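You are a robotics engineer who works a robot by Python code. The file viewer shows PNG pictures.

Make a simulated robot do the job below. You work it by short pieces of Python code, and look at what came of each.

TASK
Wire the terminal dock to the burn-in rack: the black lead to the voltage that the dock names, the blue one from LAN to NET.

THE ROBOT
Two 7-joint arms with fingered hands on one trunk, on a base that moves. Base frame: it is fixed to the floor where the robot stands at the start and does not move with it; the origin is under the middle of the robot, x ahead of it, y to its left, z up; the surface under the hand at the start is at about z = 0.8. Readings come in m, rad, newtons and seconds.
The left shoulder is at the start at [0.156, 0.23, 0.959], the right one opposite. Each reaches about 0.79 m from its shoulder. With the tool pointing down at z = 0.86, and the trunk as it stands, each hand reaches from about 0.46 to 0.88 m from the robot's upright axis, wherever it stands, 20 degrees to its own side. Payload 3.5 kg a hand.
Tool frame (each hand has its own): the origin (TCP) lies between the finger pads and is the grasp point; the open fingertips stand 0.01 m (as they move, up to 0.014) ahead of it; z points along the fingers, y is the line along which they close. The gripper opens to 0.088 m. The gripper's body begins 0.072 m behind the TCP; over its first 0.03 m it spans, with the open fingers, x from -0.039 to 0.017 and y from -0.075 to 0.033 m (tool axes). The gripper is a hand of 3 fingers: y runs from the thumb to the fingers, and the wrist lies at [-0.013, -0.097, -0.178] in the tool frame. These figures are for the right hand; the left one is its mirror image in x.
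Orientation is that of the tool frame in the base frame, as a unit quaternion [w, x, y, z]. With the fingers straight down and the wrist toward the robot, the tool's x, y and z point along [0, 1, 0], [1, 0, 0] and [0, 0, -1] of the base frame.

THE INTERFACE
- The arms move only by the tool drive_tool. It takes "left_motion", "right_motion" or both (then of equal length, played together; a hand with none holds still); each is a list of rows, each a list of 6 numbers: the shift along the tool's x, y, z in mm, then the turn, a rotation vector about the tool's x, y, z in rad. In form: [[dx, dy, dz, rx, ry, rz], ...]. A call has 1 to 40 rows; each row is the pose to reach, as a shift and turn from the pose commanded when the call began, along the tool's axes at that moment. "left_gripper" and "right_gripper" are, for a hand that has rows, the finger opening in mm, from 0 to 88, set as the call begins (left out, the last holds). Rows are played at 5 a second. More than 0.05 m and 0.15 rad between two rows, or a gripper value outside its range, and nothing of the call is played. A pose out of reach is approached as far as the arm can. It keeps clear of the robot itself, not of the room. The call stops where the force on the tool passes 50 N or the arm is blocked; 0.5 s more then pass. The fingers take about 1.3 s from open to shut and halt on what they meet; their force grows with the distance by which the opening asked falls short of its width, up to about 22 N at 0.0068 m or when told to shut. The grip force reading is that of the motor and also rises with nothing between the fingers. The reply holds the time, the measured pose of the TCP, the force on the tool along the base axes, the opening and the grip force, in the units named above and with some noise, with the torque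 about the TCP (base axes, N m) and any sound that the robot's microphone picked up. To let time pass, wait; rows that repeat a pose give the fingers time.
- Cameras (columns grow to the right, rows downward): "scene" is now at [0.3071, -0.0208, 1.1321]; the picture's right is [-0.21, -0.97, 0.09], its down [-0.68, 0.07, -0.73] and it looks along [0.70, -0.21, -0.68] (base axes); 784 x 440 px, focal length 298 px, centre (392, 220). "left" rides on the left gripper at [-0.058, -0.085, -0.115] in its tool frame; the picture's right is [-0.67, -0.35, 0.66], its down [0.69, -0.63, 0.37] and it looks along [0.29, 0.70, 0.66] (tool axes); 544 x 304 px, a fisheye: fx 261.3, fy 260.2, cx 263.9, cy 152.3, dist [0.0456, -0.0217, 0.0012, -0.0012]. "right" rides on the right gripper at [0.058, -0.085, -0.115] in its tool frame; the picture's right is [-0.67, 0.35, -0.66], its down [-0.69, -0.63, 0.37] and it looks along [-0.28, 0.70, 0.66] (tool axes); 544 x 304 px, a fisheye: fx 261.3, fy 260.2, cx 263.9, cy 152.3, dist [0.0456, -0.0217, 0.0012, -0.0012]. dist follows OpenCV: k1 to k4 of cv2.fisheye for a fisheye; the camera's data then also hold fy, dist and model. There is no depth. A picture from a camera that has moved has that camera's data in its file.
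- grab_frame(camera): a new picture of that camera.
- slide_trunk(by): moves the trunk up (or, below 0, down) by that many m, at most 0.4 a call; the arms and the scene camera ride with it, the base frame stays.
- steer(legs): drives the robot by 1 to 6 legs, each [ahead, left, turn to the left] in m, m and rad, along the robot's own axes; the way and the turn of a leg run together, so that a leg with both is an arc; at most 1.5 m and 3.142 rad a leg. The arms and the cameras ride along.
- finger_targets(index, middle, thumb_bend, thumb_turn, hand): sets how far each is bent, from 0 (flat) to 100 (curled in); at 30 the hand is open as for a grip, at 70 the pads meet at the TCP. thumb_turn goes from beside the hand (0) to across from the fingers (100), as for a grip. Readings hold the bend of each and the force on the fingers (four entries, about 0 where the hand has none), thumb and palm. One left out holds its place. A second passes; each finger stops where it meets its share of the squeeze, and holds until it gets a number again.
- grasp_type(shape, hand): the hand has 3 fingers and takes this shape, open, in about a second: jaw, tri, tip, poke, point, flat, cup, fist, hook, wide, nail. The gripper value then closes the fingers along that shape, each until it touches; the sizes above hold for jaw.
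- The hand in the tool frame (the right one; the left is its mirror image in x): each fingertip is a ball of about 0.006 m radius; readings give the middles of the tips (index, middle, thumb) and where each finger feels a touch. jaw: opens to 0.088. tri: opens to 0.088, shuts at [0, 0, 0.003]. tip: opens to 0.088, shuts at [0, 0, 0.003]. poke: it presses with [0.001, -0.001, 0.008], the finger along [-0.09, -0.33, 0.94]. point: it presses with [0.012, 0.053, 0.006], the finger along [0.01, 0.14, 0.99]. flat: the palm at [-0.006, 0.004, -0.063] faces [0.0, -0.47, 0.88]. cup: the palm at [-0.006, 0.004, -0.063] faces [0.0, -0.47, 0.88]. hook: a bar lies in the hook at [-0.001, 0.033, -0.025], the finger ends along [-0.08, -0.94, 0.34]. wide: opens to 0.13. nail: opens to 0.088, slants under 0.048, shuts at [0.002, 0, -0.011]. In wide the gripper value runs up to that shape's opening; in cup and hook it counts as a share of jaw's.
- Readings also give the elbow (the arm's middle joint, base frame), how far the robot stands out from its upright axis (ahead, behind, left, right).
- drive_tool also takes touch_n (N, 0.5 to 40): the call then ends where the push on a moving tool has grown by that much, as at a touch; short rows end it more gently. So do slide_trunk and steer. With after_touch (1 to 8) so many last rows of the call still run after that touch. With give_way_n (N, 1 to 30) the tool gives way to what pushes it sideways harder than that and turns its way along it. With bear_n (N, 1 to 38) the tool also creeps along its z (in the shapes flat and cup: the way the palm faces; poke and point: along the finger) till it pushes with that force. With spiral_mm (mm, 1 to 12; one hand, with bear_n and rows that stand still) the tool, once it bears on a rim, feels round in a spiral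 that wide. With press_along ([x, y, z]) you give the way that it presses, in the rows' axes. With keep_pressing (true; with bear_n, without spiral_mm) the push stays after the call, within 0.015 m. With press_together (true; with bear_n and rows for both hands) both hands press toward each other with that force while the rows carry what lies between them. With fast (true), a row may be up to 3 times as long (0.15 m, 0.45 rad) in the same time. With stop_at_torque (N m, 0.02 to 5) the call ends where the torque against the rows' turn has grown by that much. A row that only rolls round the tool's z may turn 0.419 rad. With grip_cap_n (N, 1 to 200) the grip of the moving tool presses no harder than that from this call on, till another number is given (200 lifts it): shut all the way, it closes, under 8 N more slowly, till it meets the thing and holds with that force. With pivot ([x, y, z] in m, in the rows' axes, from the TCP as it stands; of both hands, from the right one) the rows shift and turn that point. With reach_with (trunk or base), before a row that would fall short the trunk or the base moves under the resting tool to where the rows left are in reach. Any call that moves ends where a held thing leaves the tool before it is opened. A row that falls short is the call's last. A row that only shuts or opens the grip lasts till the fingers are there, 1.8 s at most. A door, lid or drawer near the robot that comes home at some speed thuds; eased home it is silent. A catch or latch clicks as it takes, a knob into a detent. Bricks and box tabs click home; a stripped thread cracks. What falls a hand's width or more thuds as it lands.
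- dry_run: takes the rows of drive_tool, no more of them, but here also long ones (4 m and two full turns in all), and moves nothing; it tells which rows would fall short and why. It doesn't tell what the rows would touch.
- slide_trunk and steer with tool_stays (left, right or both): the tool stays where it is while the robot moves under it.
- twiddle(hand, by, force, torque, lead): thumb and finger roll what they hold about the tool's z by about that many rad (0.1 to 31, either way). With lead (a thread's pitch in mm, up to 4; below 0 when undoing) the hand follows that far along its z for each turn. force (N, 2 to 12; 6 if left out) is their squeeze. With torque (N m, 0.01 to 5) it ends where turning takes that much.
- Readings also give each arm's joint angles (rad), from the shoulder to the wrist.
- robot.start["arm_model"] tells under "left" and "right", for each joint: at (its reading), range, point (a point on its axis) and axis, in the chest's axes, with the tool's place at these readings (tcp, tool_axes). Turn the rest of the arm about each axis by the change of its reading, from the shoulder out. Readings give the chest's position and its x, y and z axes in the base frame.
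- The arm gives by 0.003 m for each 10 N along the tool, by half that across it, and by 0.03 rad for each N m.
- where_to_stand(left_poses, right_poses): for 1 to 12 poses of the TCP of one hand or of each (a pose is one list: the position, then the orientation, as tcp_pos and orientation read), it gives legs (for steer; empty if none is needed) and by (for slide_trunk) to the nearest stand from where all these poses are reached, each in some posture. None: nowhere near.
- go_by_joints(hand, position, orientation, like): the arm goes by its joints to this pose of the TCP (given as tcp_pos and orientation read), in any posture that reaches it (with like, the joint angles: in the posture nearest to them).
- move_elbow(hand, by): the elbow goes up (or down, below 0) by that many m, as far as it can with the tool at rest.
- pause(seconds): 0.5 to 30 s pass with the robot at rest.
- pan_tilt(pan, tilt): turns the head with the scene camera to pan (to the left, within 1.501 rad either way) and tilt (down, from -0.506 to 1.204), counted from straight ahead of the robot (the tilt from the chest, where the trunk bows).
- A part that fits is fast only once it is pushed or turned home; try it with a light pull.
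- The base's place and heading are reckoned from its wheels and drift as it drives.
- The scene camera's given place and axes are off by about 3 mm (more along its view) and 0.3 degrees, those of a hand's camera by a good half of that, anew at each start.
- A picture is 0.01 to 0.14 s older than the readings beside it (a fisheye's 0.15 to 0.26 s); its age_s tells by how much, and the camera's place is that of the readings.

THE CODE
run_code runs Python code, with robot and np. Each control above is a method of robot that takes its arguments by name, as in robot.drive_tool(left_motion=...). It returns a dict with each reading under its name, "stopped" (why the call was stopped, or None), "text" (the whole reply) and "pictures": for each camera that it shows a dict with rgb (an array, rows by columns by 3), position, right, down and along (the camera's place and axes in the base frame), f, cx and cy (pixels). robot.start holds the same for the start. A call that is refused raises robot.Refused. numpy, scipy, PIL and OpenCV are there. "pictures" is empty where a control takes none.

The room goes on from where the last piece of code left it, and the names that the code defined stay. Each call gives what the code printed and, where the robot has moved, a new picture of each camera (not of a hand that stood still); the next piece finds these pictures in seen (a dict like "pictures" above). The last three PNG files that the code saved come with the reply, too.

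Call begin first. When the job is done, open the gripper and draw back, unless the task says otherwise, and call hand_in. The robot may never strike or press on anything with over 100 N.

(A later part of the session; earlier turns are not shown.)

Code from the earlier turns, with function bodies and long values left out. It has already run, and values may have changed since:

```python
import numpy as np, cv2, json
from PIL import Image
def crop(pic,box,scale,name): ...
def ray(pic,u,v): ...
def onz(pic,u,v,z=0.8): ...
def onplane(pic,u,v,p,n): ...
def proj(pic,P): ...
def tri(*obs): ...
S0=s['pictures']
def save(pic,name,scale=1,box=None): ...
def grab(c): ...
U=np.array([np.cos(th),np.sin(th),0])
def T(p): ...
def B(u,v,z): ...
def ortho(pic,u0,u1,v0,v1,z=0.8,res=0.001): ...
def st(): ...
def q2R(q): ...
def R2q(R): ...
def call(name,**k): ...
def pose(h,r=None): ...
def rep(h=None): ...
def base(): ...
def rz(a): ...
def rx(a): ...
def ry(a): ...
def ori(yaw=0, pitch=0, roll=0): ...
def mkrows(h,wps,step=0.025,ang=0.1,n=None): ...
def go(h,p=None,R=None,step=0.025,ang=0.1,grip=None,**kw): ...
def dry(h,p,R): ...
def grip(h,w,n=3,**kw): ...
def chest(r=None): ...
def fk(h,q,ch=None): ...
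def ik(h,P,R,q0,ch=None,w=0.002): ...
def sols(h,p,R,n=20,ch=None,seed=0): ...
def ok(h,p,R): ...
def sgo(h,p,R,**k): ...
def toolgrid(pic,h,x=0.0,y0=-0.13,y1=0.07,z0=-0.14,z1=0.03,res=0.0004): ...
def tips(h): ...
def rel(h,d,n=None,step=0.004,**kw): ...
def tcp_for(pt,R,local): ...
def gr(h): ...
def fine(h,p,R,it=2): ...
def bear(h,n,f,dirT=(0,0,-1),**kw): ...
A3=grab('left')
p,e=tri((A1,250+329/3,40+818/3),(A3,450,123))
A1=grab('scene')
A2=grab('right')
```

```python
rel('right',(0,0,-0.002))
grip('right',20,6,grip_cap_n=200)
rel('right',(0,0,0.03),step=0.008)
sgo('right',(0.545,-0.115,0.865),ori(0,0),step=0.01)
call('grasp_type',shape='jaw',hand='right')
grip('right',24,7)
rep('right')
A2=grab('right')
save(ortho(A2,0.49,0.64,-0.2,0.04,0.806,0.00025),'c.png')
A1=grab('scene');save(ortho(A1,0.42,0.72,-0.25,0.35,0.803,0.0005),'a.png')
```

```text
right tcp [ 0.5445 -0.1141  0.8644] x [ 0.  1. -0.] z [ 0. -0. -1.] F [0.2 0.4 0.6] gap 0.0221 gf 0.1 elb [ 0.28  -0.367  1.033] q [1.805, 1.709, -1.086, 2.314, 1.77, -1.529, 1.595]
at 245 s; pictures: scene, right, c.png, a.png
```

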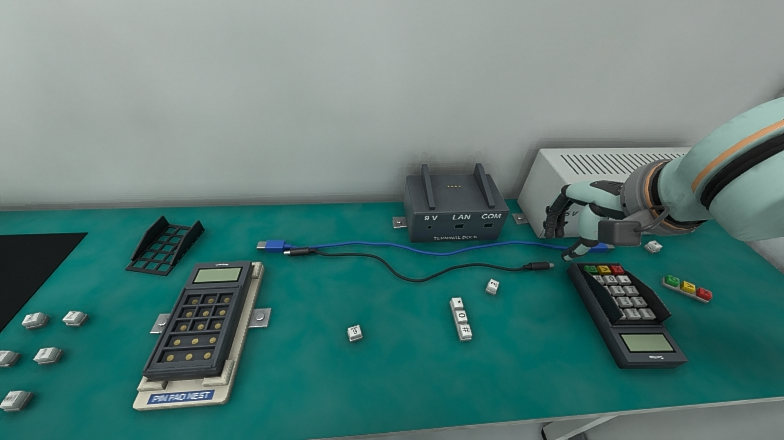

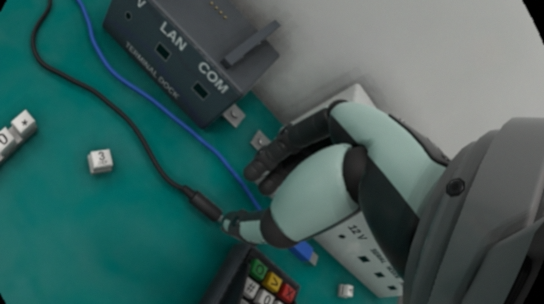

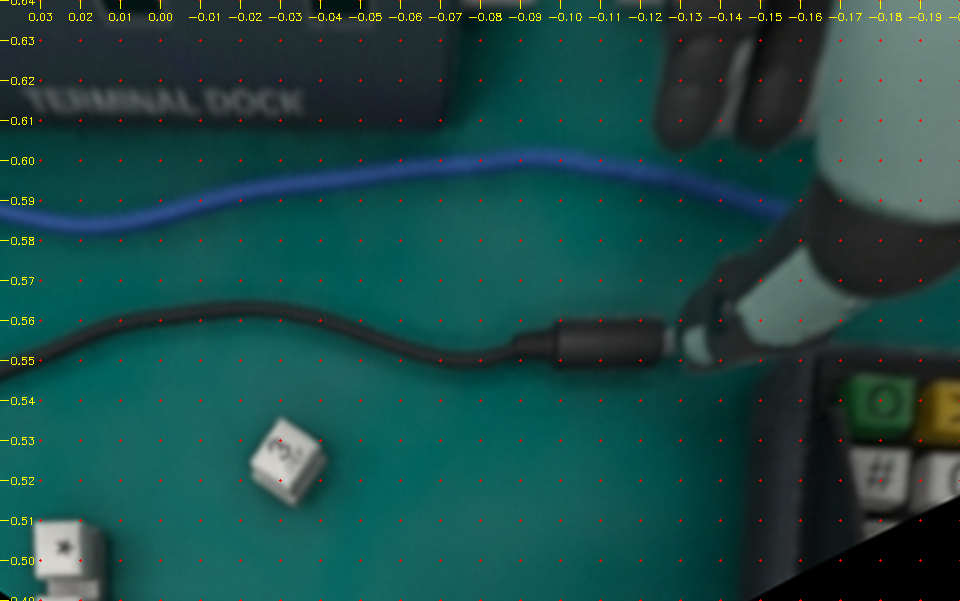

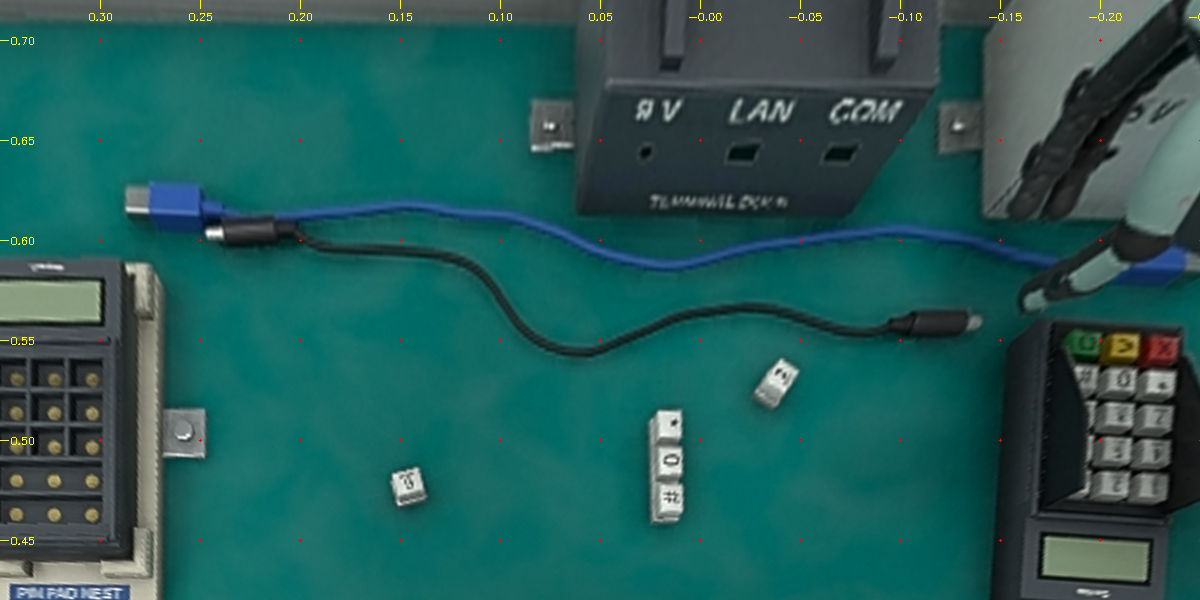

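```python
JL=np.array([0,0,0.0035])
Rg=ori(1,-5.5,-2.5)
sgo('right',tcp_for((0.5545,-0.1082,0.83),Rg,JL),Rg,step=0.012)
A2=grab('right'); save(ortho(A2,0.51,0.60,-0.16,-0.05,0.806,0.00015),'c.png')
fine('right',tcp_for((0.5545,-0.1082,0.810),Rg,JL),Rg)
print(tips('right'));rep('right')
A2=grab('right');save(A2,'b.png',5,(170,130,330,260))
bear('right',7,5); rep('right');print(tips('right'));gr('right')
```

```text
[[ 0.5725 -0.1042  0.8111]
 [ 0.5721 -0.1185  0.8134]
 [ 0.5355 -0.1085  0.8106]]
right tcp [ 0.5542 -0.1086  0.8141] x [-0.02  1.   -0.09] z [ 0.05 -0.09 -0.99] F [ 1.   0.7 -0.2] gap 0.0219 gf 0.0 elb [ 0.308 -0.359  1.012] q [1.703, 1.609, -1.145, 2.36, 1.52, -1.555, 1.702]
right tcp [ 0.5524 -0.1073  0.8107] x [-0.02  1.   -0.09] z [ 0.05 -0.09 -0.99] F [-0.4 -0.   3.5] gap 0.0234 gf 0.0 elb [ 0.308 -0.358  1.007] q [1.695, 1.606, -1.147, 2.36, 1.51, -1.552, 1.703]
[[ 0.5708 -0.1029  0.8076]
 [ 0.5704 -0.1172  0.81  ]
 [ 0.5352 -0.108   0.8076]]
right gap 0.0234 ff [0.0, 0.1, 0.1, 0.1, 3.8, 0.0] tips [[0.0043, 0.0183, 0.0035], [-0.0101, 0.0177, 0.0024], [-0.0001, -0.0174, 0.0024]] touch [None, None, [0.0025, -0.0207, 0.0102]]
at 249 s; pictures: scene, right, c.png, b.png
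```

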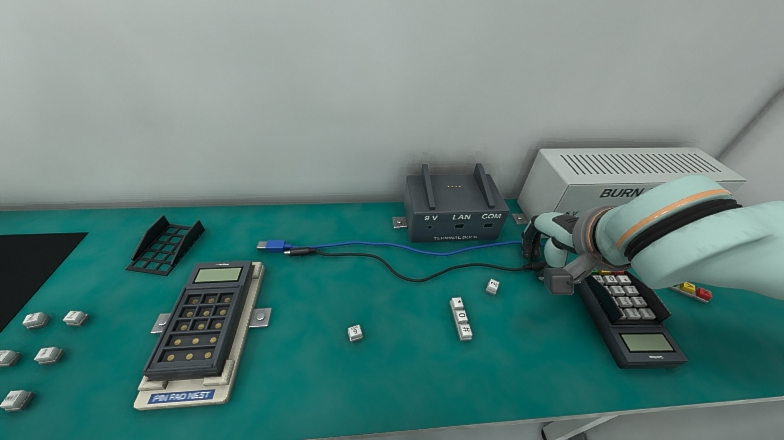

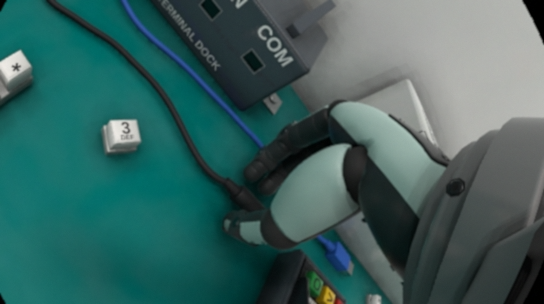

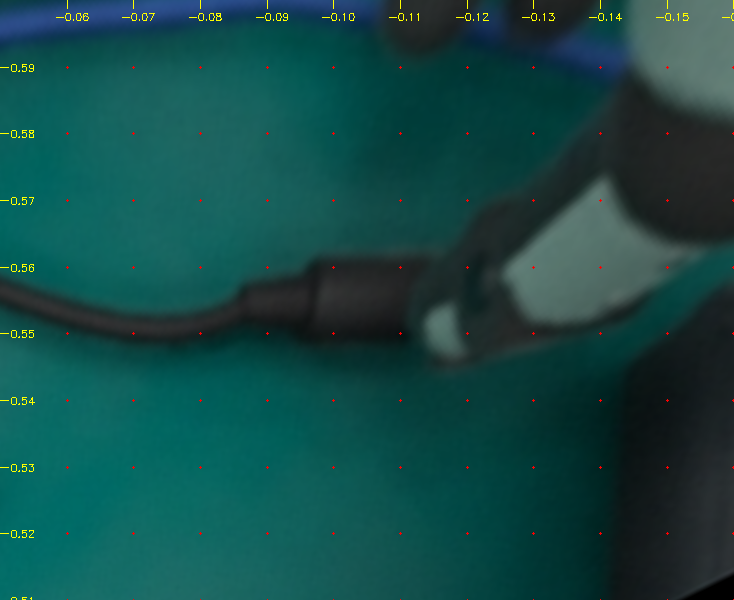

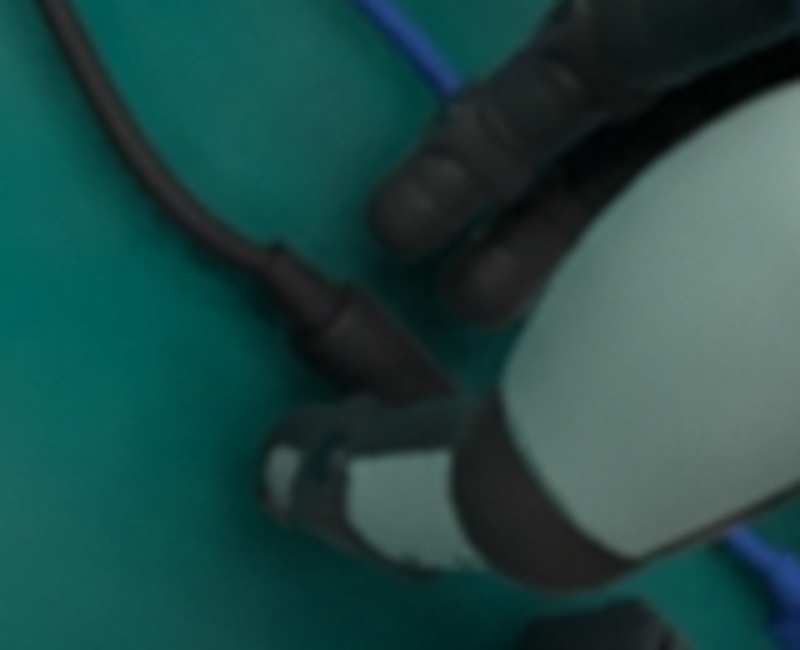

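```python
bear('right',4,8)
bear('right',10,8,right_gripper=0,grip_cap_n=8); rep('right');gr('right')
rel('right',(0,0,0.009),n=3);rep('right');gr('right')
ims=[]
def cr(pic,box=(215,160,295,235),s=5): 
    return np.array(Image.fromarray(pic['rgb']).crop(box).resize(((box[2]-box[0])*s,(box[3]-box[1])*s),Image.BICUBIC))
def gam(im,g=0.6): return (255*(im/255.)**g).astype(np.uint8)
ims.append(cr(grab('right')))
for i in range(2):
    call('pause',seconds=12);gr('right');ims.append(cr(grab('right')))
save(gam(np.hstack(ims)),'c.png')
```

```text
right tcp [ 0.553  -0.1087  0.8122] x [-0.02  1.   -0.09] z [ 0.05 -0.09 -0.99] F [-3.   0.4  6.9] gap 0.0026 gf 8.3 elb [ 0.308 -0.36   1.006] q [1.693, 1.604, -1.147, 2.36, 1.504, -1.553, 1.707]
right gap 0.0026 ff [5.8, 2.2, 0.0, 0.0, 13.5, 0.0] tips [[0.005, 0.0057, 0.0034], [-0.0096, 0.0065, 0.0027], [-0.0012, -0.0134, 0.0032]] touch [[0.0039, 0.001, 0.0045], [-0.0101, 0.0023, 0.0033], [0.0002, -0.0116, 0.0062]]
right tcp [ 0.556  -0.1081  0.8183] x [-0.02  1.   -0.09] z [ 0.05 -0.09 -0.99] F [ 0.6  0.6 -0.4] gap 0.0025 gf 8.2 elb [ 0.307 -0.356  1.01 ] q [1.707, 1.609, -1.136, 2.36, 1.527, -1.564, 1.702]
right gap 0.0025 ff [5.6, 2.2, 0.0, 0.0, 7.8, 0.0] tips [[0.005, 0.0057, 0.0034], [-0.0096, 0.0065, 0.0027], [0.0006, -0.0138, 0.0027]] touch [[0.0051, 0.0015, 0.0049], [-0.01, 0.0019, 0.0043], [0.0001, -0.0097, 0.004]]
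right gap 0.0044 ff [5.8, 2.0, 0.0, 0.1, 7.7, 0.0] tips [[0.005, 0.0057, 0.0034], [-0.0103, 0.006, 0.0015], [-0.0004, -0.013, 0.0033]] touch [[0.0051, 0.0024, 0.005], [-0.0102, 0.0022, 0.0034], [0.0005, -0.0092, 0.004]]
right gap 0.0013 ff [6.2, 1.9, 0.0, 0.0, 8.3, 0.0] tips [[0.005, 0.0057, 0.0034], [-0.0103, 0.0059, 0.003], [-0.0009, -0.0127, 0.0029]] touch [[0.0043, 0.0015, 0.0052], [-0.0091, 0.003, 0.006], [-0.0001, -0.0092, 0.0047]]
at 278 s; pictures: scene, right, c.png
```

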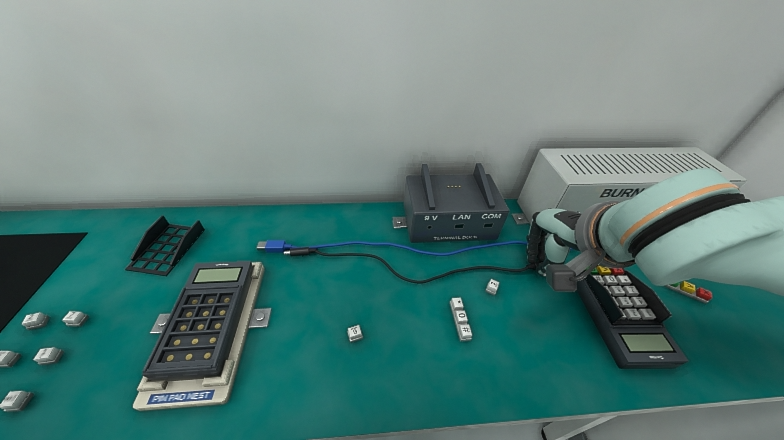

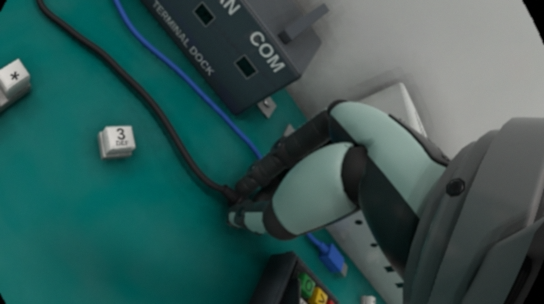

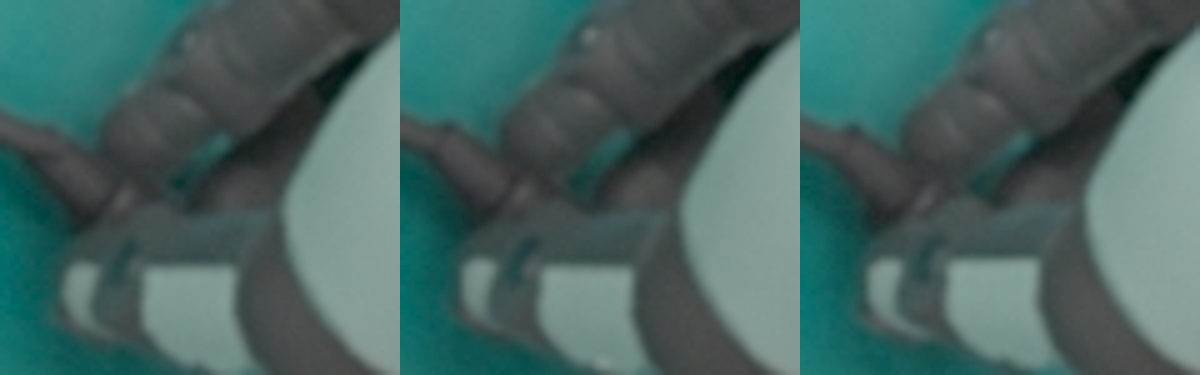

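```python
rel('right',(0,0,-0.006),n=3,touch_n=3)
grip('right',24,6,grip_cap_n=200)
rel('right',(0,0,0.05),step=0.012)
call('grasp_type',shape='nail',hand='right')
grip('right',12,7)
def links(h):
    pts=fk(h,st()[h+'_joint angles'])[2]; print(h,'links',[list(T(p).round(2)) for p in pts[3:6]],'out',st()['stands out'])
sgo('right',(0.55,-0.11,0.90),ori(45,-10)); rep('right');links('right')
sgo('right',(0.55,-0.14,0.90),ori(90,-10)); rep('right');links('right')
CR=[grab('right')];CS=[grab('scene')]
```

```text
STOPPED drive_tool stopped in row 3 (right hand): the force on the tool changed by as much as was asked; the commanded pose now lies on the row's line, as far along as the tool got
right tcp [ 0.5506 -0.1108  0.9013] x [-0.7   0.69 -0.18] z [ 0.13 -0.12 -0.98] F [-0.1  0.9  0.3] gap 0.0117 gf 0.0 elb [ 0.264 -0.367  1.031] q [1.721, 1.749, -0.927, 2.154, 2.072, -1.26, 0.438]
right links [[np.float64(0.27), np.float64(-0.37), np.float64(1.03)], [np.float64(0.34), np.float64(-0.32), np.float64(1.06)], [np.float64(0.46), np.float64(-0.17), np.float64(1.08)]] out [0.57, 0.262, 0.572, 0.579]
right tcp [ 0.5504 -0.1377  0.899 ] x [-0.99  0.   -0.16] z [ 0.16 -0.01 -0.99] F [ 1.2 -0.5 -0.3] gap 0.0117 gf 0.1 elb [ 0.281 -0.371  1.017] q [1.607, 1.691, -0.88, 1.824, 2.726, -1.517, -0.604]
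right links [[np.float64(0.28), np.float64(-0.37), np.float64(1.02)], [np.float64(0.37), np.float64(-0.34), np.float64(1.04)], [np.float64(0.53), np.float64(-0.23), np.float64(1.08)]] out [0.571, 0.262, 0.572, 0.576]
at 292 s; pictures: scene, right
```

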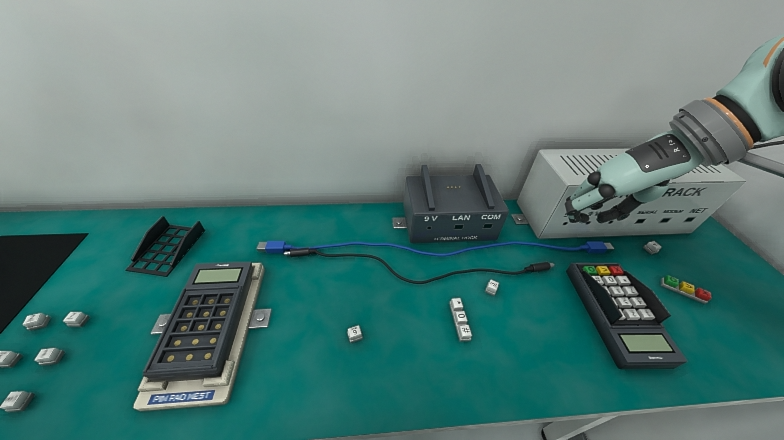

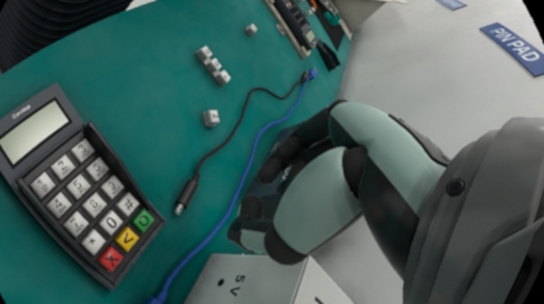

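```python
print(ok('right',(0.594,-0.21,0.821),ori(90,-10)))
for p,R in [((0.555,-0.19,0.88),ori(90,-10)),((0.565,-0.22,0.86),ori(90,-10)),((0.55,-0.20,0.87),ori(75,-25)),((0.54,-0.13,0.87),ori(45,-10))]:
    sgo('right',p,R,step=0.015);rep('right');print(st()['stands out'])
    CR.append(grab('right'));CS.append(grab('scene'))
save(np.vstack([np.hstack([CR[1]['rgb'],CR[2]['rgb']]),np.hstack([CR[3]['rgb'],CR[4]['rgb']])]),'a.png',1.4)
```

```text
True
right tcp [ 0.5538 -0.1911  0.8798] x [-0.98 -0.   -0.18] z [ 0.18  0.01 -0.98] F [-0.   0.7  0.9] gap 0.0117 gf 0.0 elb [ 0.263 -0.375  1.021] q [1.491, 1.765, -0.88, 1.726, 2.812, -1.534, -0.826]
[0.576, 0.262, 0.572, 0.582]
right tcp [ 0.5635 -0.2213  0.8601] x [-0.98  0.   -0.18] z [ 0.18 -0.   -0.98] F [-0.1  0.4 -0.4] gap 0.0117 gf 0.1 elb [ 0.261 -0.378  1.013] q [1.438, 1.756, -0.894, 1.637, 2.824, -1.553, -0.918]
[0.585, 0.262, 0.572, 0.581]
right tcp [ 0.5517 -0.1995  0.8701] x [-0.88  0.23 -0.42] z [ 0.41 -0.11 -0.91] F [ 0.2  0.4 -0.1] gap 0.0117 gf 0.1 elb [ 0.191 -0.378  1.06 ] q [1.347, 2.032, -0.881, 2.037, 2.515, -0.897, -0.93]
[0.554, 0.262, 0.572, 0.59]
right tcp [ 0.5401 -0.1297  0.8692] x [-0.69  0.7  -0.17] z [ 0.12 -0.13 -0.98] F [ 0.4 -0.2  0. ] gap 0.0117 gf 0.0 elb [ 0.243 -0.377  1.03 ] q [1.506, 1.836, -0.824, 2.211, 2.011, -1.133, 0.368]
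[0.56, 0.262, 0.572, 0.589]
at 299 s; pictures: scene, right, a.png
```

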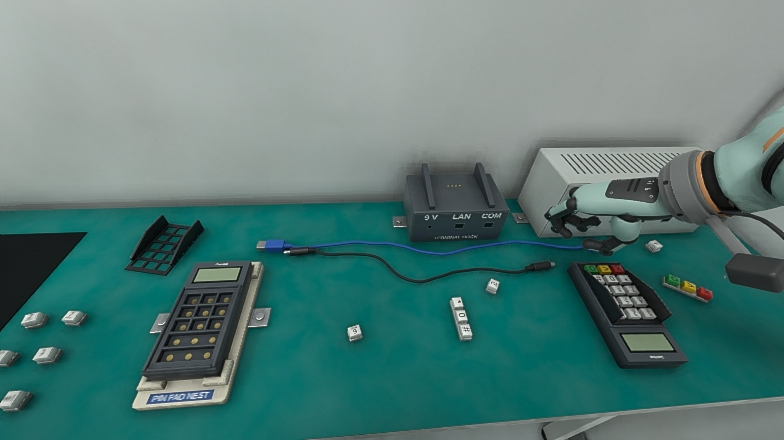

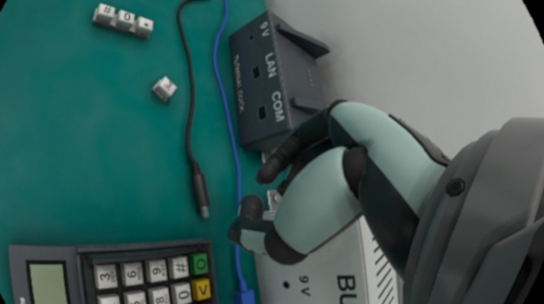

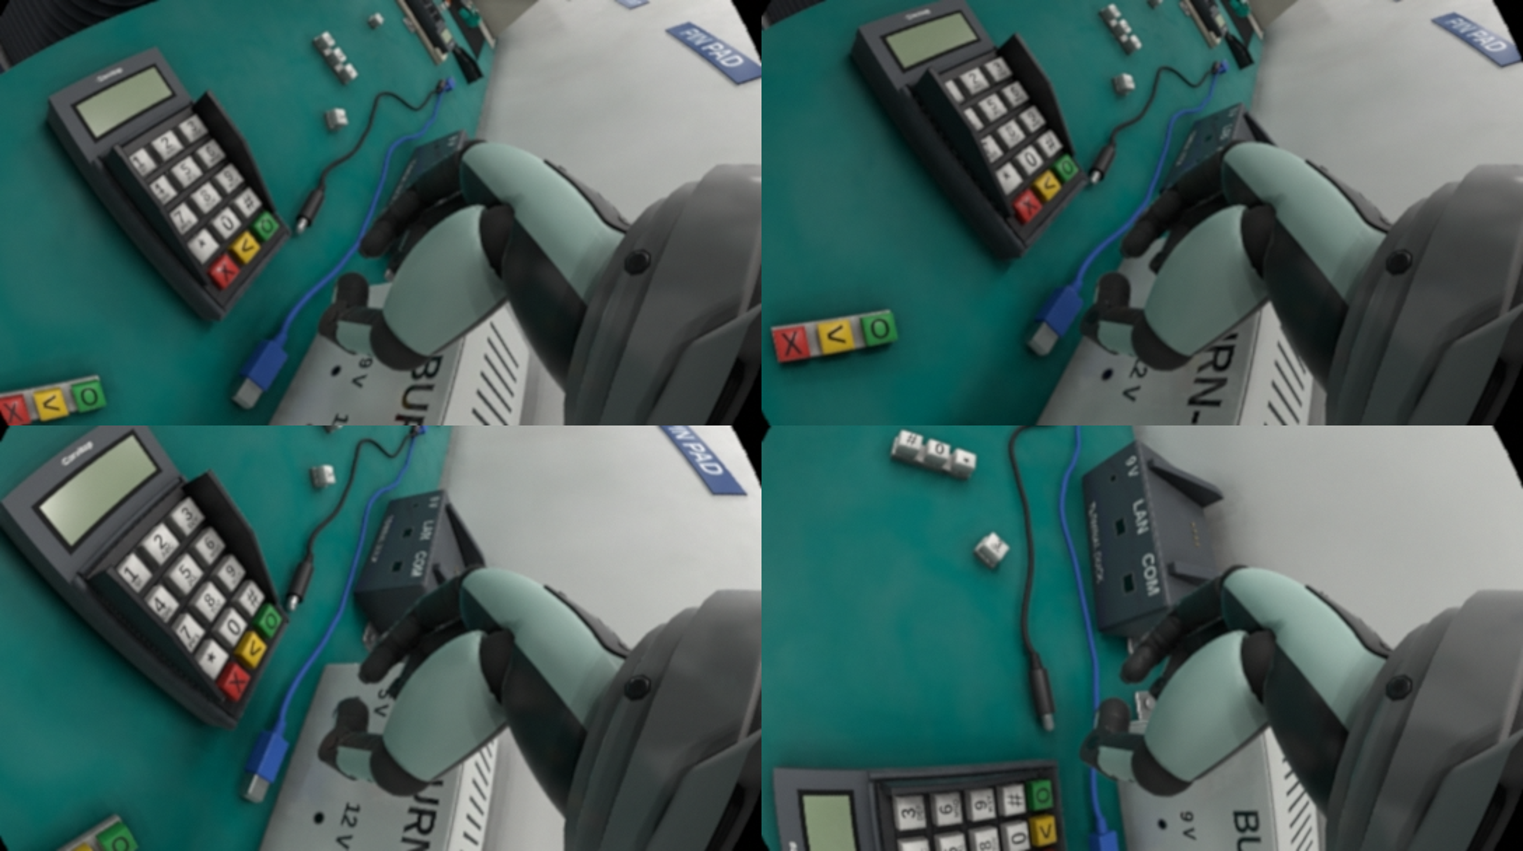

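```python
def blob(pic,u,v,r=7,dark=True):
    g=pic['rgb'].astype(float).mean(2)
    for it in range(3):
        x0,y0=int(round(u)),int(round(v)); w=g[y0-r:y0+r+1,x0-r:x0+r+1]
        yy,xx=np.mgrid[y0-r:y0+r+1,x0-r:x0+r+1]; m=np.hypot(xx-u,yy-v)<=r
        ring=m&(np.hypot(xx-u,yy-v)>r-1.5); bg=np.median(w[ring])
        d=(bg-w) if dark else (w-bg); d=d*m; d=np.clip(d-0.3*d.max(),0,None)
        u,v=(d*xx).sum()/d.sum(),(d*yy).sum()/d.sum()
    return u,v
ob9=[(CR[1],*blob(CR[1],239.5,265)),(CR[4],*blob(CR[4],286,285))]
ob12=[(CR[2],*blob(CR[2],246.7,267)),(CR[3],*blob(CR[3],228,280))]
for ob in [ob9,ob12]:
    p,e=tri(*ob);print(T(p),e,[T(onplane(*o,B(0.61,0,0),U)) for o in ob])
for pic,pts in [(CR[4],[(251,37.5),(256,72),(262,112)]),(CR[3],[(278,57),(290,76),(284,101)])]:
    print([T(onplane(pic,*blob(pic,*p,r=5 if i==0 else 8),B(0.61,0,0),U)) for i,p in enumerate(pts)])
p,e=tri((CR[1],246/1.4,249/1.4),(CR[2],(1048-762)/1.4,187/1.4),(CR[3],253/1.4,(650-426)/1.4),(CR[4],201,289));print('yellow key',T(p),e)
CAM={'left':dict(p=np.array([-0.058,-0.085,-0.115]),r=np.array([-0.67,-0.35,0.66]),d=np.array([0.69,-0.63,0.37]),a=np.array([0.29,0.70,0.66]))}
for h in ['left','right']:
    pic=grab(h);p,R=pose(h,robot.pause(seconds=0.5))
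    CAM[h]=dict(p=R.T@(pic['position']-p),r=R.T@pic['right'],d=R.T@pic['down'],a=R.T@pic['along']);print(CAM[h])
def vcam(h,p,R):
    c=CAM[h]; d={k:S0[h][k] for k in ['f','fy','cx','cy','dist','model']}
    d.update(position=B(*p)+R@c['p'],right=R@c['r'],down=R@c['d'],along=R@c['a']); return d
def view_pose(h,C,R): return T(B(*C)-R@CAM[h]['p'])
tgt=B(0.605,-0.21,0.832)
for C in [(0.52,-0.02,0.92),(0.50,-0.04,0.98)]:
  for y,pi,ro in [(-90,0,-35),(-60,0,-30),(-50,0,-15),(-40,0,0),(-75,0,-45),(-60,0,-45)]:
    R=ori(y,pi,ro);p=view_pose('left',C,R);print(C,(y,pi,ro),p.round(3),proj(vcam('left',p,R),tgt).round(),'wrist',T(B(*p)+R@np.array([0.013,-0.097,-0.178])).round(2))
```

```text
[ 0.6064 -0.2038  0.834 ] [0.8, 0.8] [array([ 0.61  , -0.2018,  0.8287]), array([ 0.61  , -0.2049,  0.8322])]
[ 0.6043 -0.242   0.8347] [0.6, 0.6] [array([ 0.61  , -0.2388,  0.8292]), array([ 0.61  , -0.2419,  0.8303])]
[array([0.61  , 0.0415, 0.8343]), array([ 0.61  , -0.0022,  0.8339]), array([ 0.61  , -0.046 ,  0.8337])]
[array([0.61  , 0.0498, 0.8037]), array([0.61  , 0.0003, 0.8323]), array([ 0.61  , -0.0442,  0.832 ])]
yellow key [ 0.5268 -0.1837  0.8239] [0.9, 0.6, 0.3, 0.8]
{'p': array([-0.0572, -0.0838, -0.1137]), 'r': array([-0.668 , -0.3481,  0.6579]), 'd': array([ 0.6875, -0.627 ,  0.3664]), 'a': array([0.2849, 0.697 , 0.658 ])}
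{'p': array([ 0.0589, -0.0835, -0.1151]), 'r': array([-0.6681,  0.3483, -0.6576]), 'd': array([-0.6869, -0.6286,  0.3649]), 'a': array([-0.2863,  0.6953,  0.6592])}
(0.52, -0.02, 0.92) (-90, 0, -35) [ 0.577 -0.154  0.875] [[294. 221.]] wrist [0.59 0.03 0.97]
(0.52, -0.02, 0.92) (-60, 0, -30) [ 0.634 -0.103  0.863] [[366. 112.]] wrist [0.56 0.05 0.97]
(0.52, -0.02, 0.92) (-50, 0, -15) [ 0.635 -0.068  0.832] [[348.  35.]] wrist [0.55 0.05 0.98]
(0.52, -0.02, 0.92) (-40, 0, 0) [ 0.621 -0.03   0.806] [[334. -39.]] wrist [0.56 0.04 0.98]
(0.52, -0.02, 0.92) (-75, 0, -45) [ 0.611 -0.14   0.899] [[367. 208.]] wrist [0.57 0.05 0.96]
(0.52, -0.02, 0.92) (-60, 0, -45) [ 0.639 -0.112  0.899] [[415. 163.]] wrist [0.55 0.06 0.96]
(0.5, -0.04, 0.98) (-90, 0, -35) [ 0.557 -0.174  0.935] [[325. 284.]] wrist [0.57 0.01 1.03]
(0.5, -0.04, 0.98) (-60, 0, -30) [ 0.614 -0.123  0.923] [[387. 180.]] wrist [0.54 0.03 1.03]
(0.5, -0.04, 0.98) (-50, 0, -15) [ 0.615 -0.088  0.892] [[366. 104.]] wrist [0.53 0.03 1.04]
(0.5, -0.04, 0.98) (-40, 0, 0) [ 0.601 -0.05   0.866] [[346.  32.]] wrist [0.54 0.02 1.04]
(0.5, -0.04, 0.98) (-75, 0, -45) [ 0.591 -0.16   0.959] [[389. 276.]] wrist [0.55 0.03 1.02]
(0.5, -0.04, 0.98) (-60, 0, -45) [ 0.619 -0.132  0.959] [[433. 235.]] wrist [0.53 0.04 1.02]
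at 300 s; pictures: scene
```

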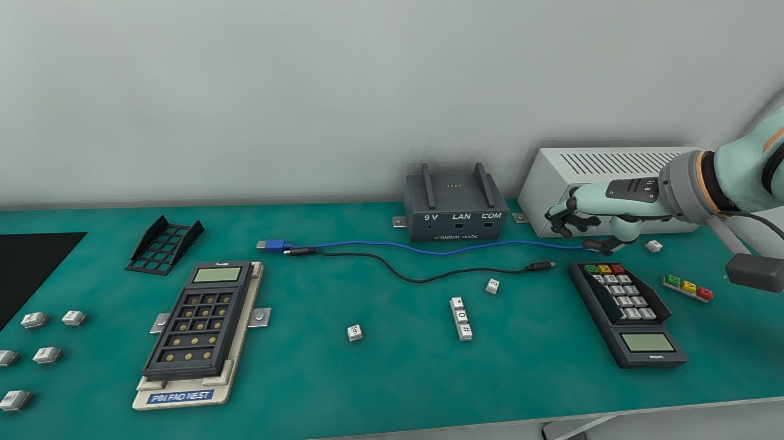

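```python
sgo('right',(0.545,-0.125,0.86),ori(5,-5),grip=22)
A2=grab('right'); save(gam(ortho(A2,0.51,0.60,-0.16,-0.05,0.806,0.00012),0.7),'c.png');rep('right')
sgo('left',(0.47,0.30,1.02),ori(-30,0,-15),grip=12);rep('left')
```

```text
right tcp [ 0.5444 -0.1246  0.8609] x [-0.09  0.99 -0.09] z [ 0.01 -0.09 -1.  ] F [-1.  1.  0.] gap 0.0223 gf 0.1 elb [ 0.286 -0.368  1.019] q [1.616, 1.686, -0.878, 2.309, 1.778, -1.597, 1.485]
left tcp [0.4694 0.3007 1.0213] x [ 0.5   0.87 -0.  ] z [ 0.23 -0.13 -0.96] F [-0.3 -0.8  0.4] gap 0.0127 gf 0.1 elb [0.296 0.635 1.041] q [1.806, 1.606, -0.45, 2.354, 2.168, -1.613, 1.33]
at 304 s; pictures: scene, right, left, c.png
```

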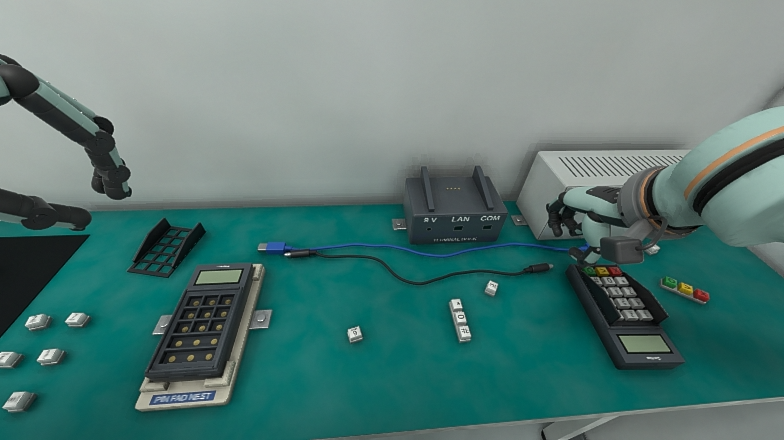

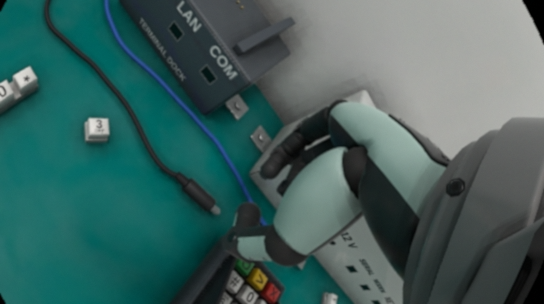

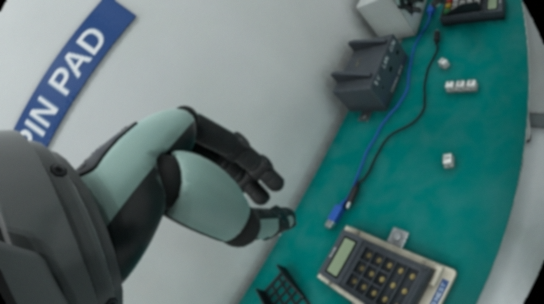

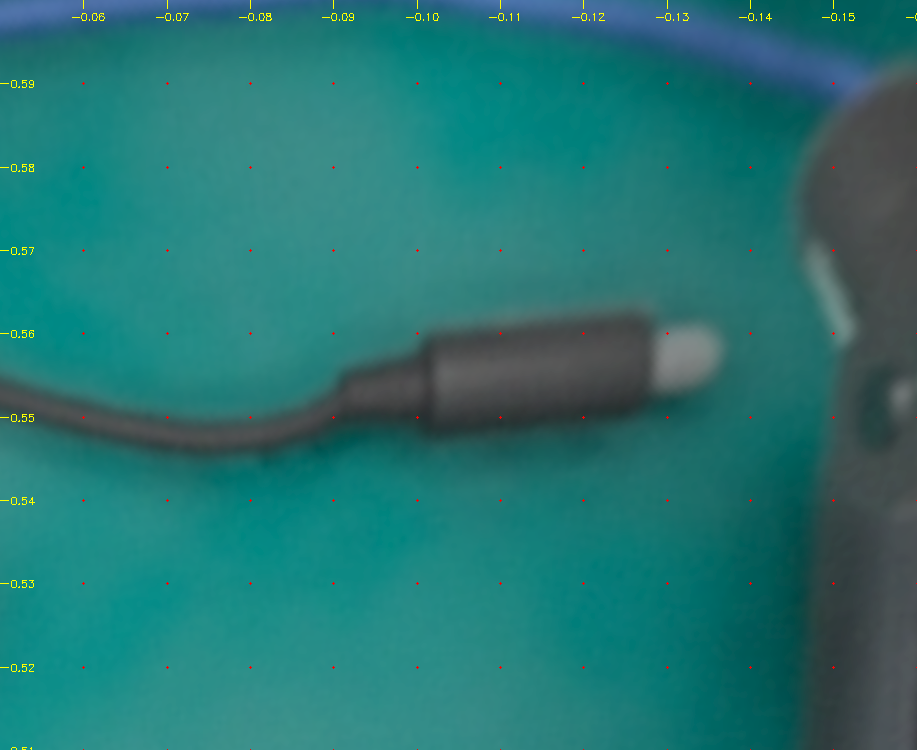

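```python
NL={'right':np.array([0.0028,-0.001,-0.011]),'left':np.array([-0.0028,-0.001,-0.011])}
Rg=ori(6,-10,-1)
sgo('right',tcp_for((0.5548,-0.1092,0.83),Rg,NL['right']),Rg,step=0.012)
fine('right',tcp_for((0.5548,-0.1092,0.811),Rg,NL['right']),Rg)
bear('right',7,3); rep('right');print(tips('right'));gr('right')
A2=grab('right'); save(gam(ortho(A2,0.51,0.60,-0.16,-0.05,0.806,0.00012),0.7),'c.png')
```

```text
off by 0.0031 0.006
right tcp [ 0.5556 -0.1133  0.7962] x [-0.09  0.98 -0.18] z [ 0.04 -0.18 -0.98] F [ 0.3 -0.   2.2] gap 0.0229 gf 0.1 elb [ 0.315 -0.358  0.982] q [1.499, 1.538, -0.976, 2.337, 1.485, -1.642, 1.604]
[[ 0.5717 -0.1072  0.8067]
 [ 0.5513 -0.1141  0.837 ]
 [ 0.5375 -0.1115  0.8075]]
right gap 0.0229 ff [1.4, 0.0, 0.0, 0.1, 1.0, 0.0] tips [[0.0025, 0.0169, -0.0108], [-0.0078, -0.0035, -0.0401], [0.0014, -0.0176, -0.0121]] touch [[0.0054, 0.0137, -0.0043], None, [0.0061, -0.014, -0.0063]]
at 309 s; pictures: scene, right, c.png
```

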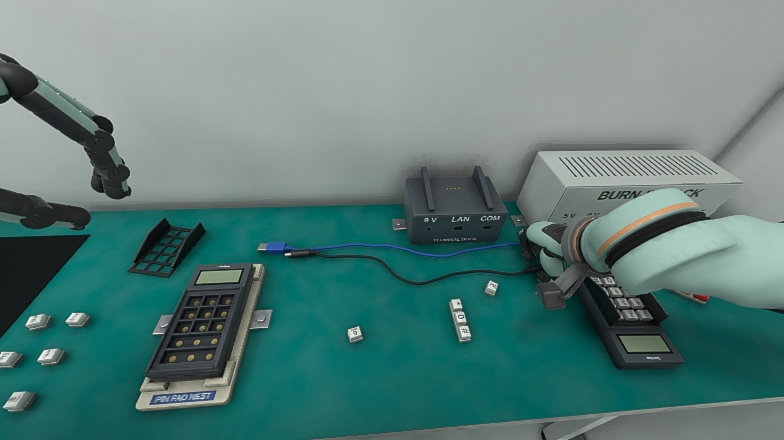

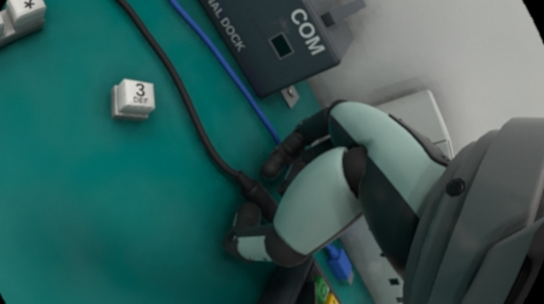

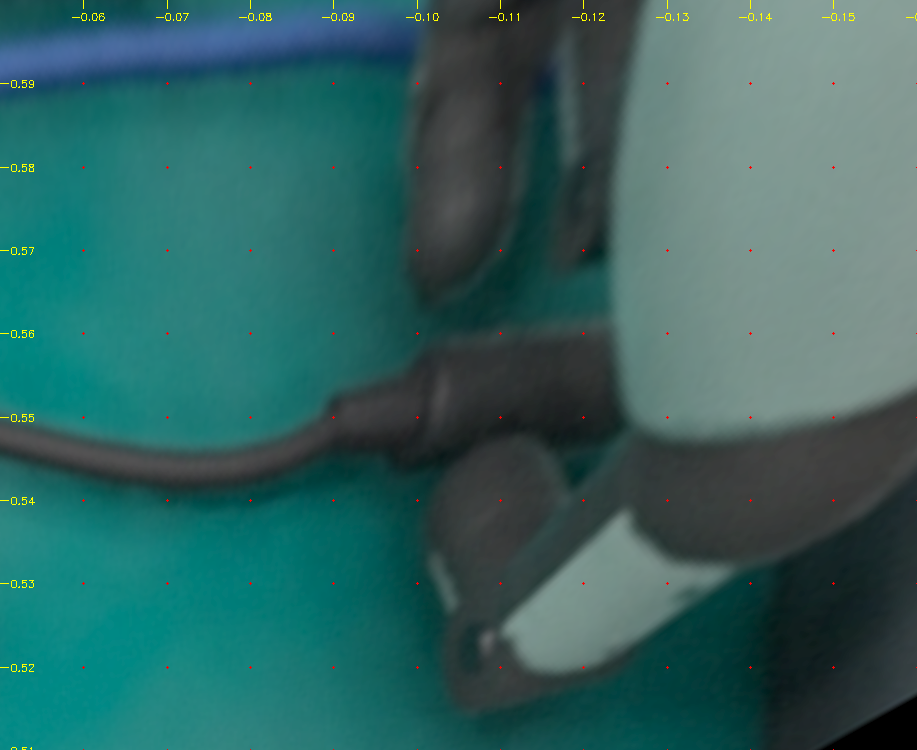

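```python
rel('right',(0,0,0.003),n=1)
rel('right',(-0.0015,-0.0015,0),n=1)
bear('right',7,3)
bear('right',10,3,right_gripper=0,grip_cap_n=7); rep('right');gr('right')
rel('right',(0,0,0.016),n=3);rep('right');gr('right')
A2=grab('right'); save(gam(cr(A2,(200,140,310,240),6),0.7),'c.png')
```

```text
right tcp [ 0.5546 -0.1139  0.7959] x [-0.09  0.98 -0.18] z [ 0.04 -0.18 -0.98] F [0.7 0.1 4.5] gap 0.0072 gf 6.9 elb [ 0.314 -0.36   0.986] q [1.494, 1.545, -0.974, 2.342, 1.485, -1.639, 1.604]
right gap 0.0072 ff [9.2, 0.1, 0.0, 0.0, 6.2, 0.0] tips [[0.0034, 0.0089, -0.0119], [-0.0071, -0.0031, -0.0485], [0.0024, -0.0115, -0.0114]] touch [[0.0032, 0.0038, -0.0089], None, [0.0028, -0.0086, -0.0112]]
right tcp [ 0.5535 -0.1149  0.8102] x [-0.09  0.98 -0.18] z [ 0.04 -0.18 -0.98] F [ 0.3  0.3 -0.4] gap 0.0069 gf 3.0 elb [ 0.311 -0.358  0.992] q [1.527, 1.557, -0.958, 2.34, 1.543, -1.66, 1.593]
right gap 0.0069 ff [2.8, 0.0, 0.0, 0.0, 2.9, 0.1] tips [[0.0028, 0.0082, -0.0096], [-0.0069, -0.0016, -0.0472], [0.0023, -0.0128, -0.0116]] touch [[0.003, 0.0035, -0.0098], None, [0.0022, -0.0085, -0.0113]]
at 315 s; pictures: scene, right, c.png
```

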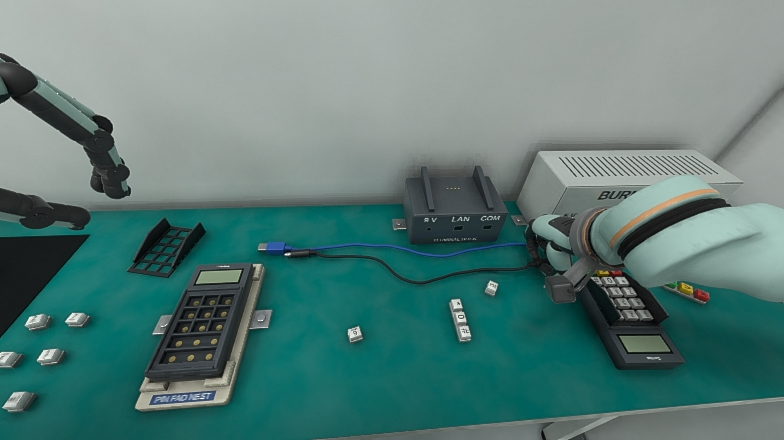

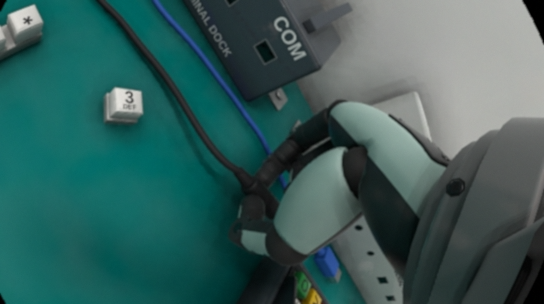

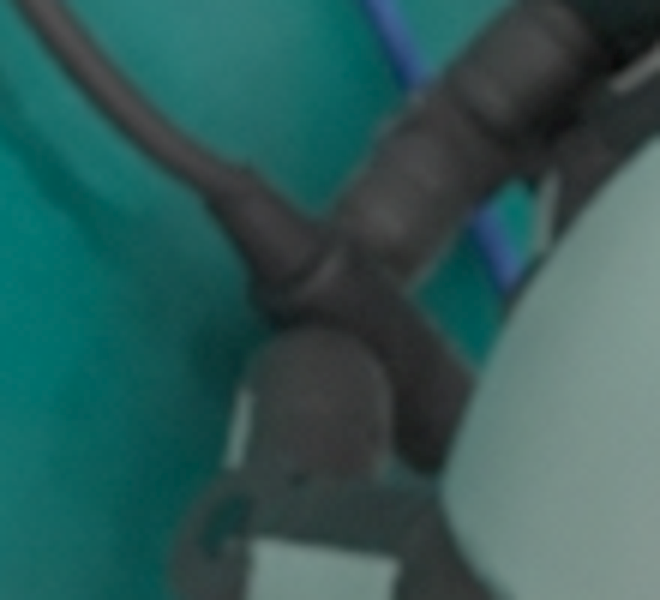

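```python
print(st()['text'][-500:])
grip('right',0,5,grip_cap_n=9);gr('right')
grip('right',2,8,grip_cap_n=9);gr('right')
A2=grab('right'); save(gam(cr(A2,(200,140,310,240),6),0.7),'c.png')
```

```text
, -0.0113]]
right_joint angles: [1.527, 1.557, -0.958, 2.34, 1.543, -1.66, 1.593]
right_elbow: [0.1963, -0.4314, 0.9924]
right joints allow a turn about the tool's z of: [0.873, -2.094]
trunk travel left (down, up): [-0.056, 0.398]
robot x, y, heading: [0.0522, 0.1307, -0.285]
stands out: [0.582, 0.262, 0.56, 0.562]
chest position: [0.1451, 0.1019, 0.9567]
chest axes: [[0.8777, -0.2584, -0.4036], [0.2825, 0.9593, 0.0001], [0.3872, -0.1141, 0.9149]]
head pan, tilt: [-0.099, 0.351]
stops so far: 1
right gap 0.0078 ff [3.3, 0.0, 0.0, 0.0, 3.4, 0.1] tips [[0.0023, 0.0082, -0.0106], [-0.0069, -0.0016, -0.0472], [0.0023, -0.0128, -0.0116]] touch [[0.0031, 0.0046, -0.0113], None, [0.0017, -0.0081, -0.0107]]
right gap 0.0078 ff [3.5, 0.0, 0.0, 0.1, 3.4, 0.0] tips [[0.0023, 0.0082, -0.0106], [-0.0069, -0.0016, -0.0472], [0.0023, -0.0128, -0.0116]] touch [[0.0035, 0.0039, -0.0111], None, [0.0015, -0.0077, -0.0112]]
at 318 s; pictures: scene, c.png
```

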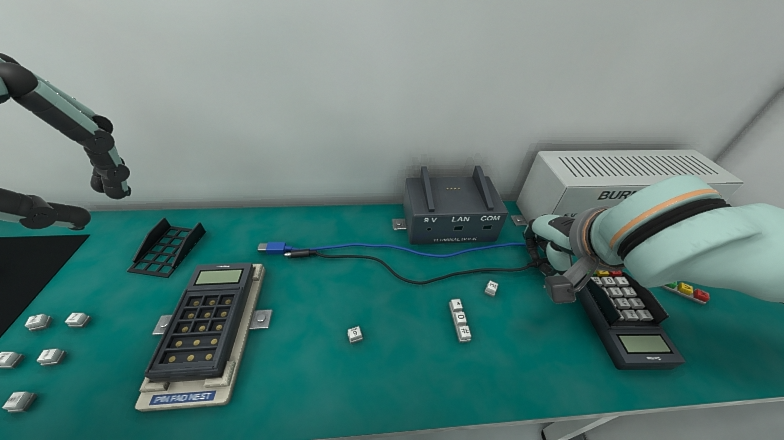

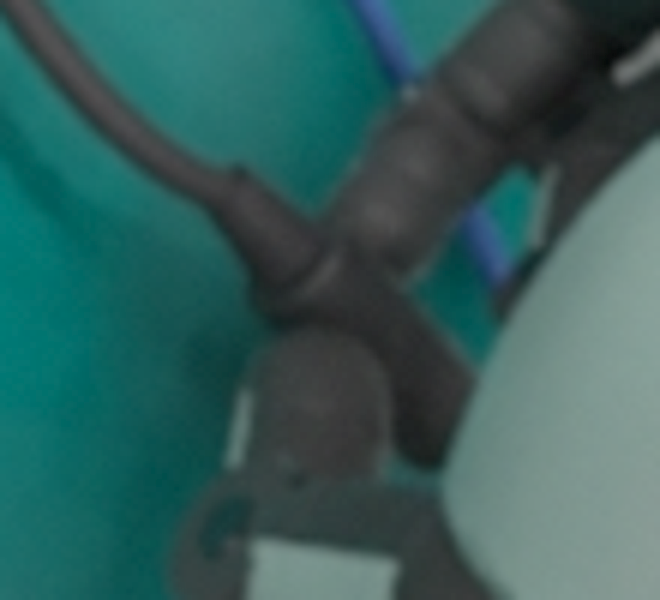

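```python
rel('right',(0,0,-0.0115),n=4)
grip('right',19,5)
bear('right',6,2);rep('right');gr('right')
A2=grab('right'); save(gam(ortho(A2,0.51,0.60,-0.16,-0.05,0.806,0.00015),0.7),'b.png')
bear('right',12,1.5,right_gripper=0,grip_cap_n=3); rep('right');gr('right')
rel('right',(0,0,0.008),n=5);rep('right');gr('right')
grip('right',0,6,grip_cap_n=8);gr('right')
rel('right',(0,0,0.008),n=3);rep('right');gr('right')
A2=grab('right'); save(gam(cr(A2,(200,140,310,240),6),0.7),'c.png')
```

```text
right tcp [ 0.5544 -0.1137  0.7965] x [-0.09  0.98 -0.18] z [ 0.04 -0.18 -0.98] F [-0.2 -0.2  1.5] gap 0.0198 gf 0.1 elb [ 0.315 -0.357  0.988] q [1.494, 1.543, -0.97, 2.34, 1.489, -1.641, 1.602]
right gap 0.0198 ff [1.0, 0.1, 0.1, 0.0, 0.3, 0.0] tips [[0.0024, 0.0148, -0.011], [-0.0073, -0.0027, -0.0406], [0.0, -0.0161, -0.0116]] touch [[0.0044, 0.0118, -0.0044], None, None]
right tcp [ 0.5542 -0.1135  0.7964] x [-0.09  0.98 -0.18] z [ 0.04 -0.18 -0.98] F [-0.1 -0.3  0.7] gap 0.0084 gf 3.0 elb [ 0.315 -0.359  0.982] q [1.494, 1.543, -0.97, 2.34, 1.489, -1.642, 1.604]
right gap 0.0084 ff [3.1, 0.1, 0.1, 0.0, 2.2, 0.0] tips [[0.003, 0.0087, -0.0107], [-0.0071, -0.0028, -0.0451], [0.0015, -0.0127, -0.0124]] touch [[0.0043, 0.0057, -0.0079], None, [0.0028, -0.0082, -0.0113]]
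right tcp [ 0.5535 -0.1156  0.8029] x [-0.09  0.98 -0.18] z [ 0.04 -0.18 -0.98] F [ 1.1  0.2 -0.8] gap 0.0076 gf 3.3 elb [ 0.315 -0.359  0.987] q [1.51, 1.55, -0.963, 2.34, 1.515, -1.649, 1.597]
right gap 0.0076 ff [2.5, 0.0, 0.0, 0.1, 2.4, 0.0] tips [[0.002, 0.0085, -0.0095], [-0.0071, -0.0028, -0.0451], [0.0015, -0.0127, -0.0124]] touch [[0.0031, 0.0038, -0.0102], None, [0.0011, -0.0083, -0.0107]]
right gap 0.0078 ff [2.8, 0.0, 0.0, 0.0, 2.7, 0.0] tips [[0.002, 0.0085, -0.0095], [-0.0074, -0.0028, -0.0457], [0.0015, -0.0127, -0.0124]] touch [[0.003, 0.0039, -0.0105], None, [0.0019, -0.0083, -0.0115]]
right tcp [ 0.5562 -0.1135  0.812 ] x [-0.09  0.98 -0.18] z [ 0.03 -0.18 -0.98] F [-0.6  0.5 -0.2] gap 0.0078 gf 4.0 elb [ 0.314 -0.357  0.991] q [1.531, 1.55, -0.955, 2.334, 1.548, -1.667, 1.593]
right gap 0.0078 ff [2.8, 0.0, 0.0, 0.0, 2.8, 0.0] tips [[0.002, 0.0085, -0.0095], [-0.0074, -0.0028, -0.0457], [0.0015, -0.0127, -0.0124]] touch [[0.0035, 0.0046, -0.0095], None, [0.0015, -0.0077, -0.0117]]
at 328 s; pictures: scene, b.png, c.png
```

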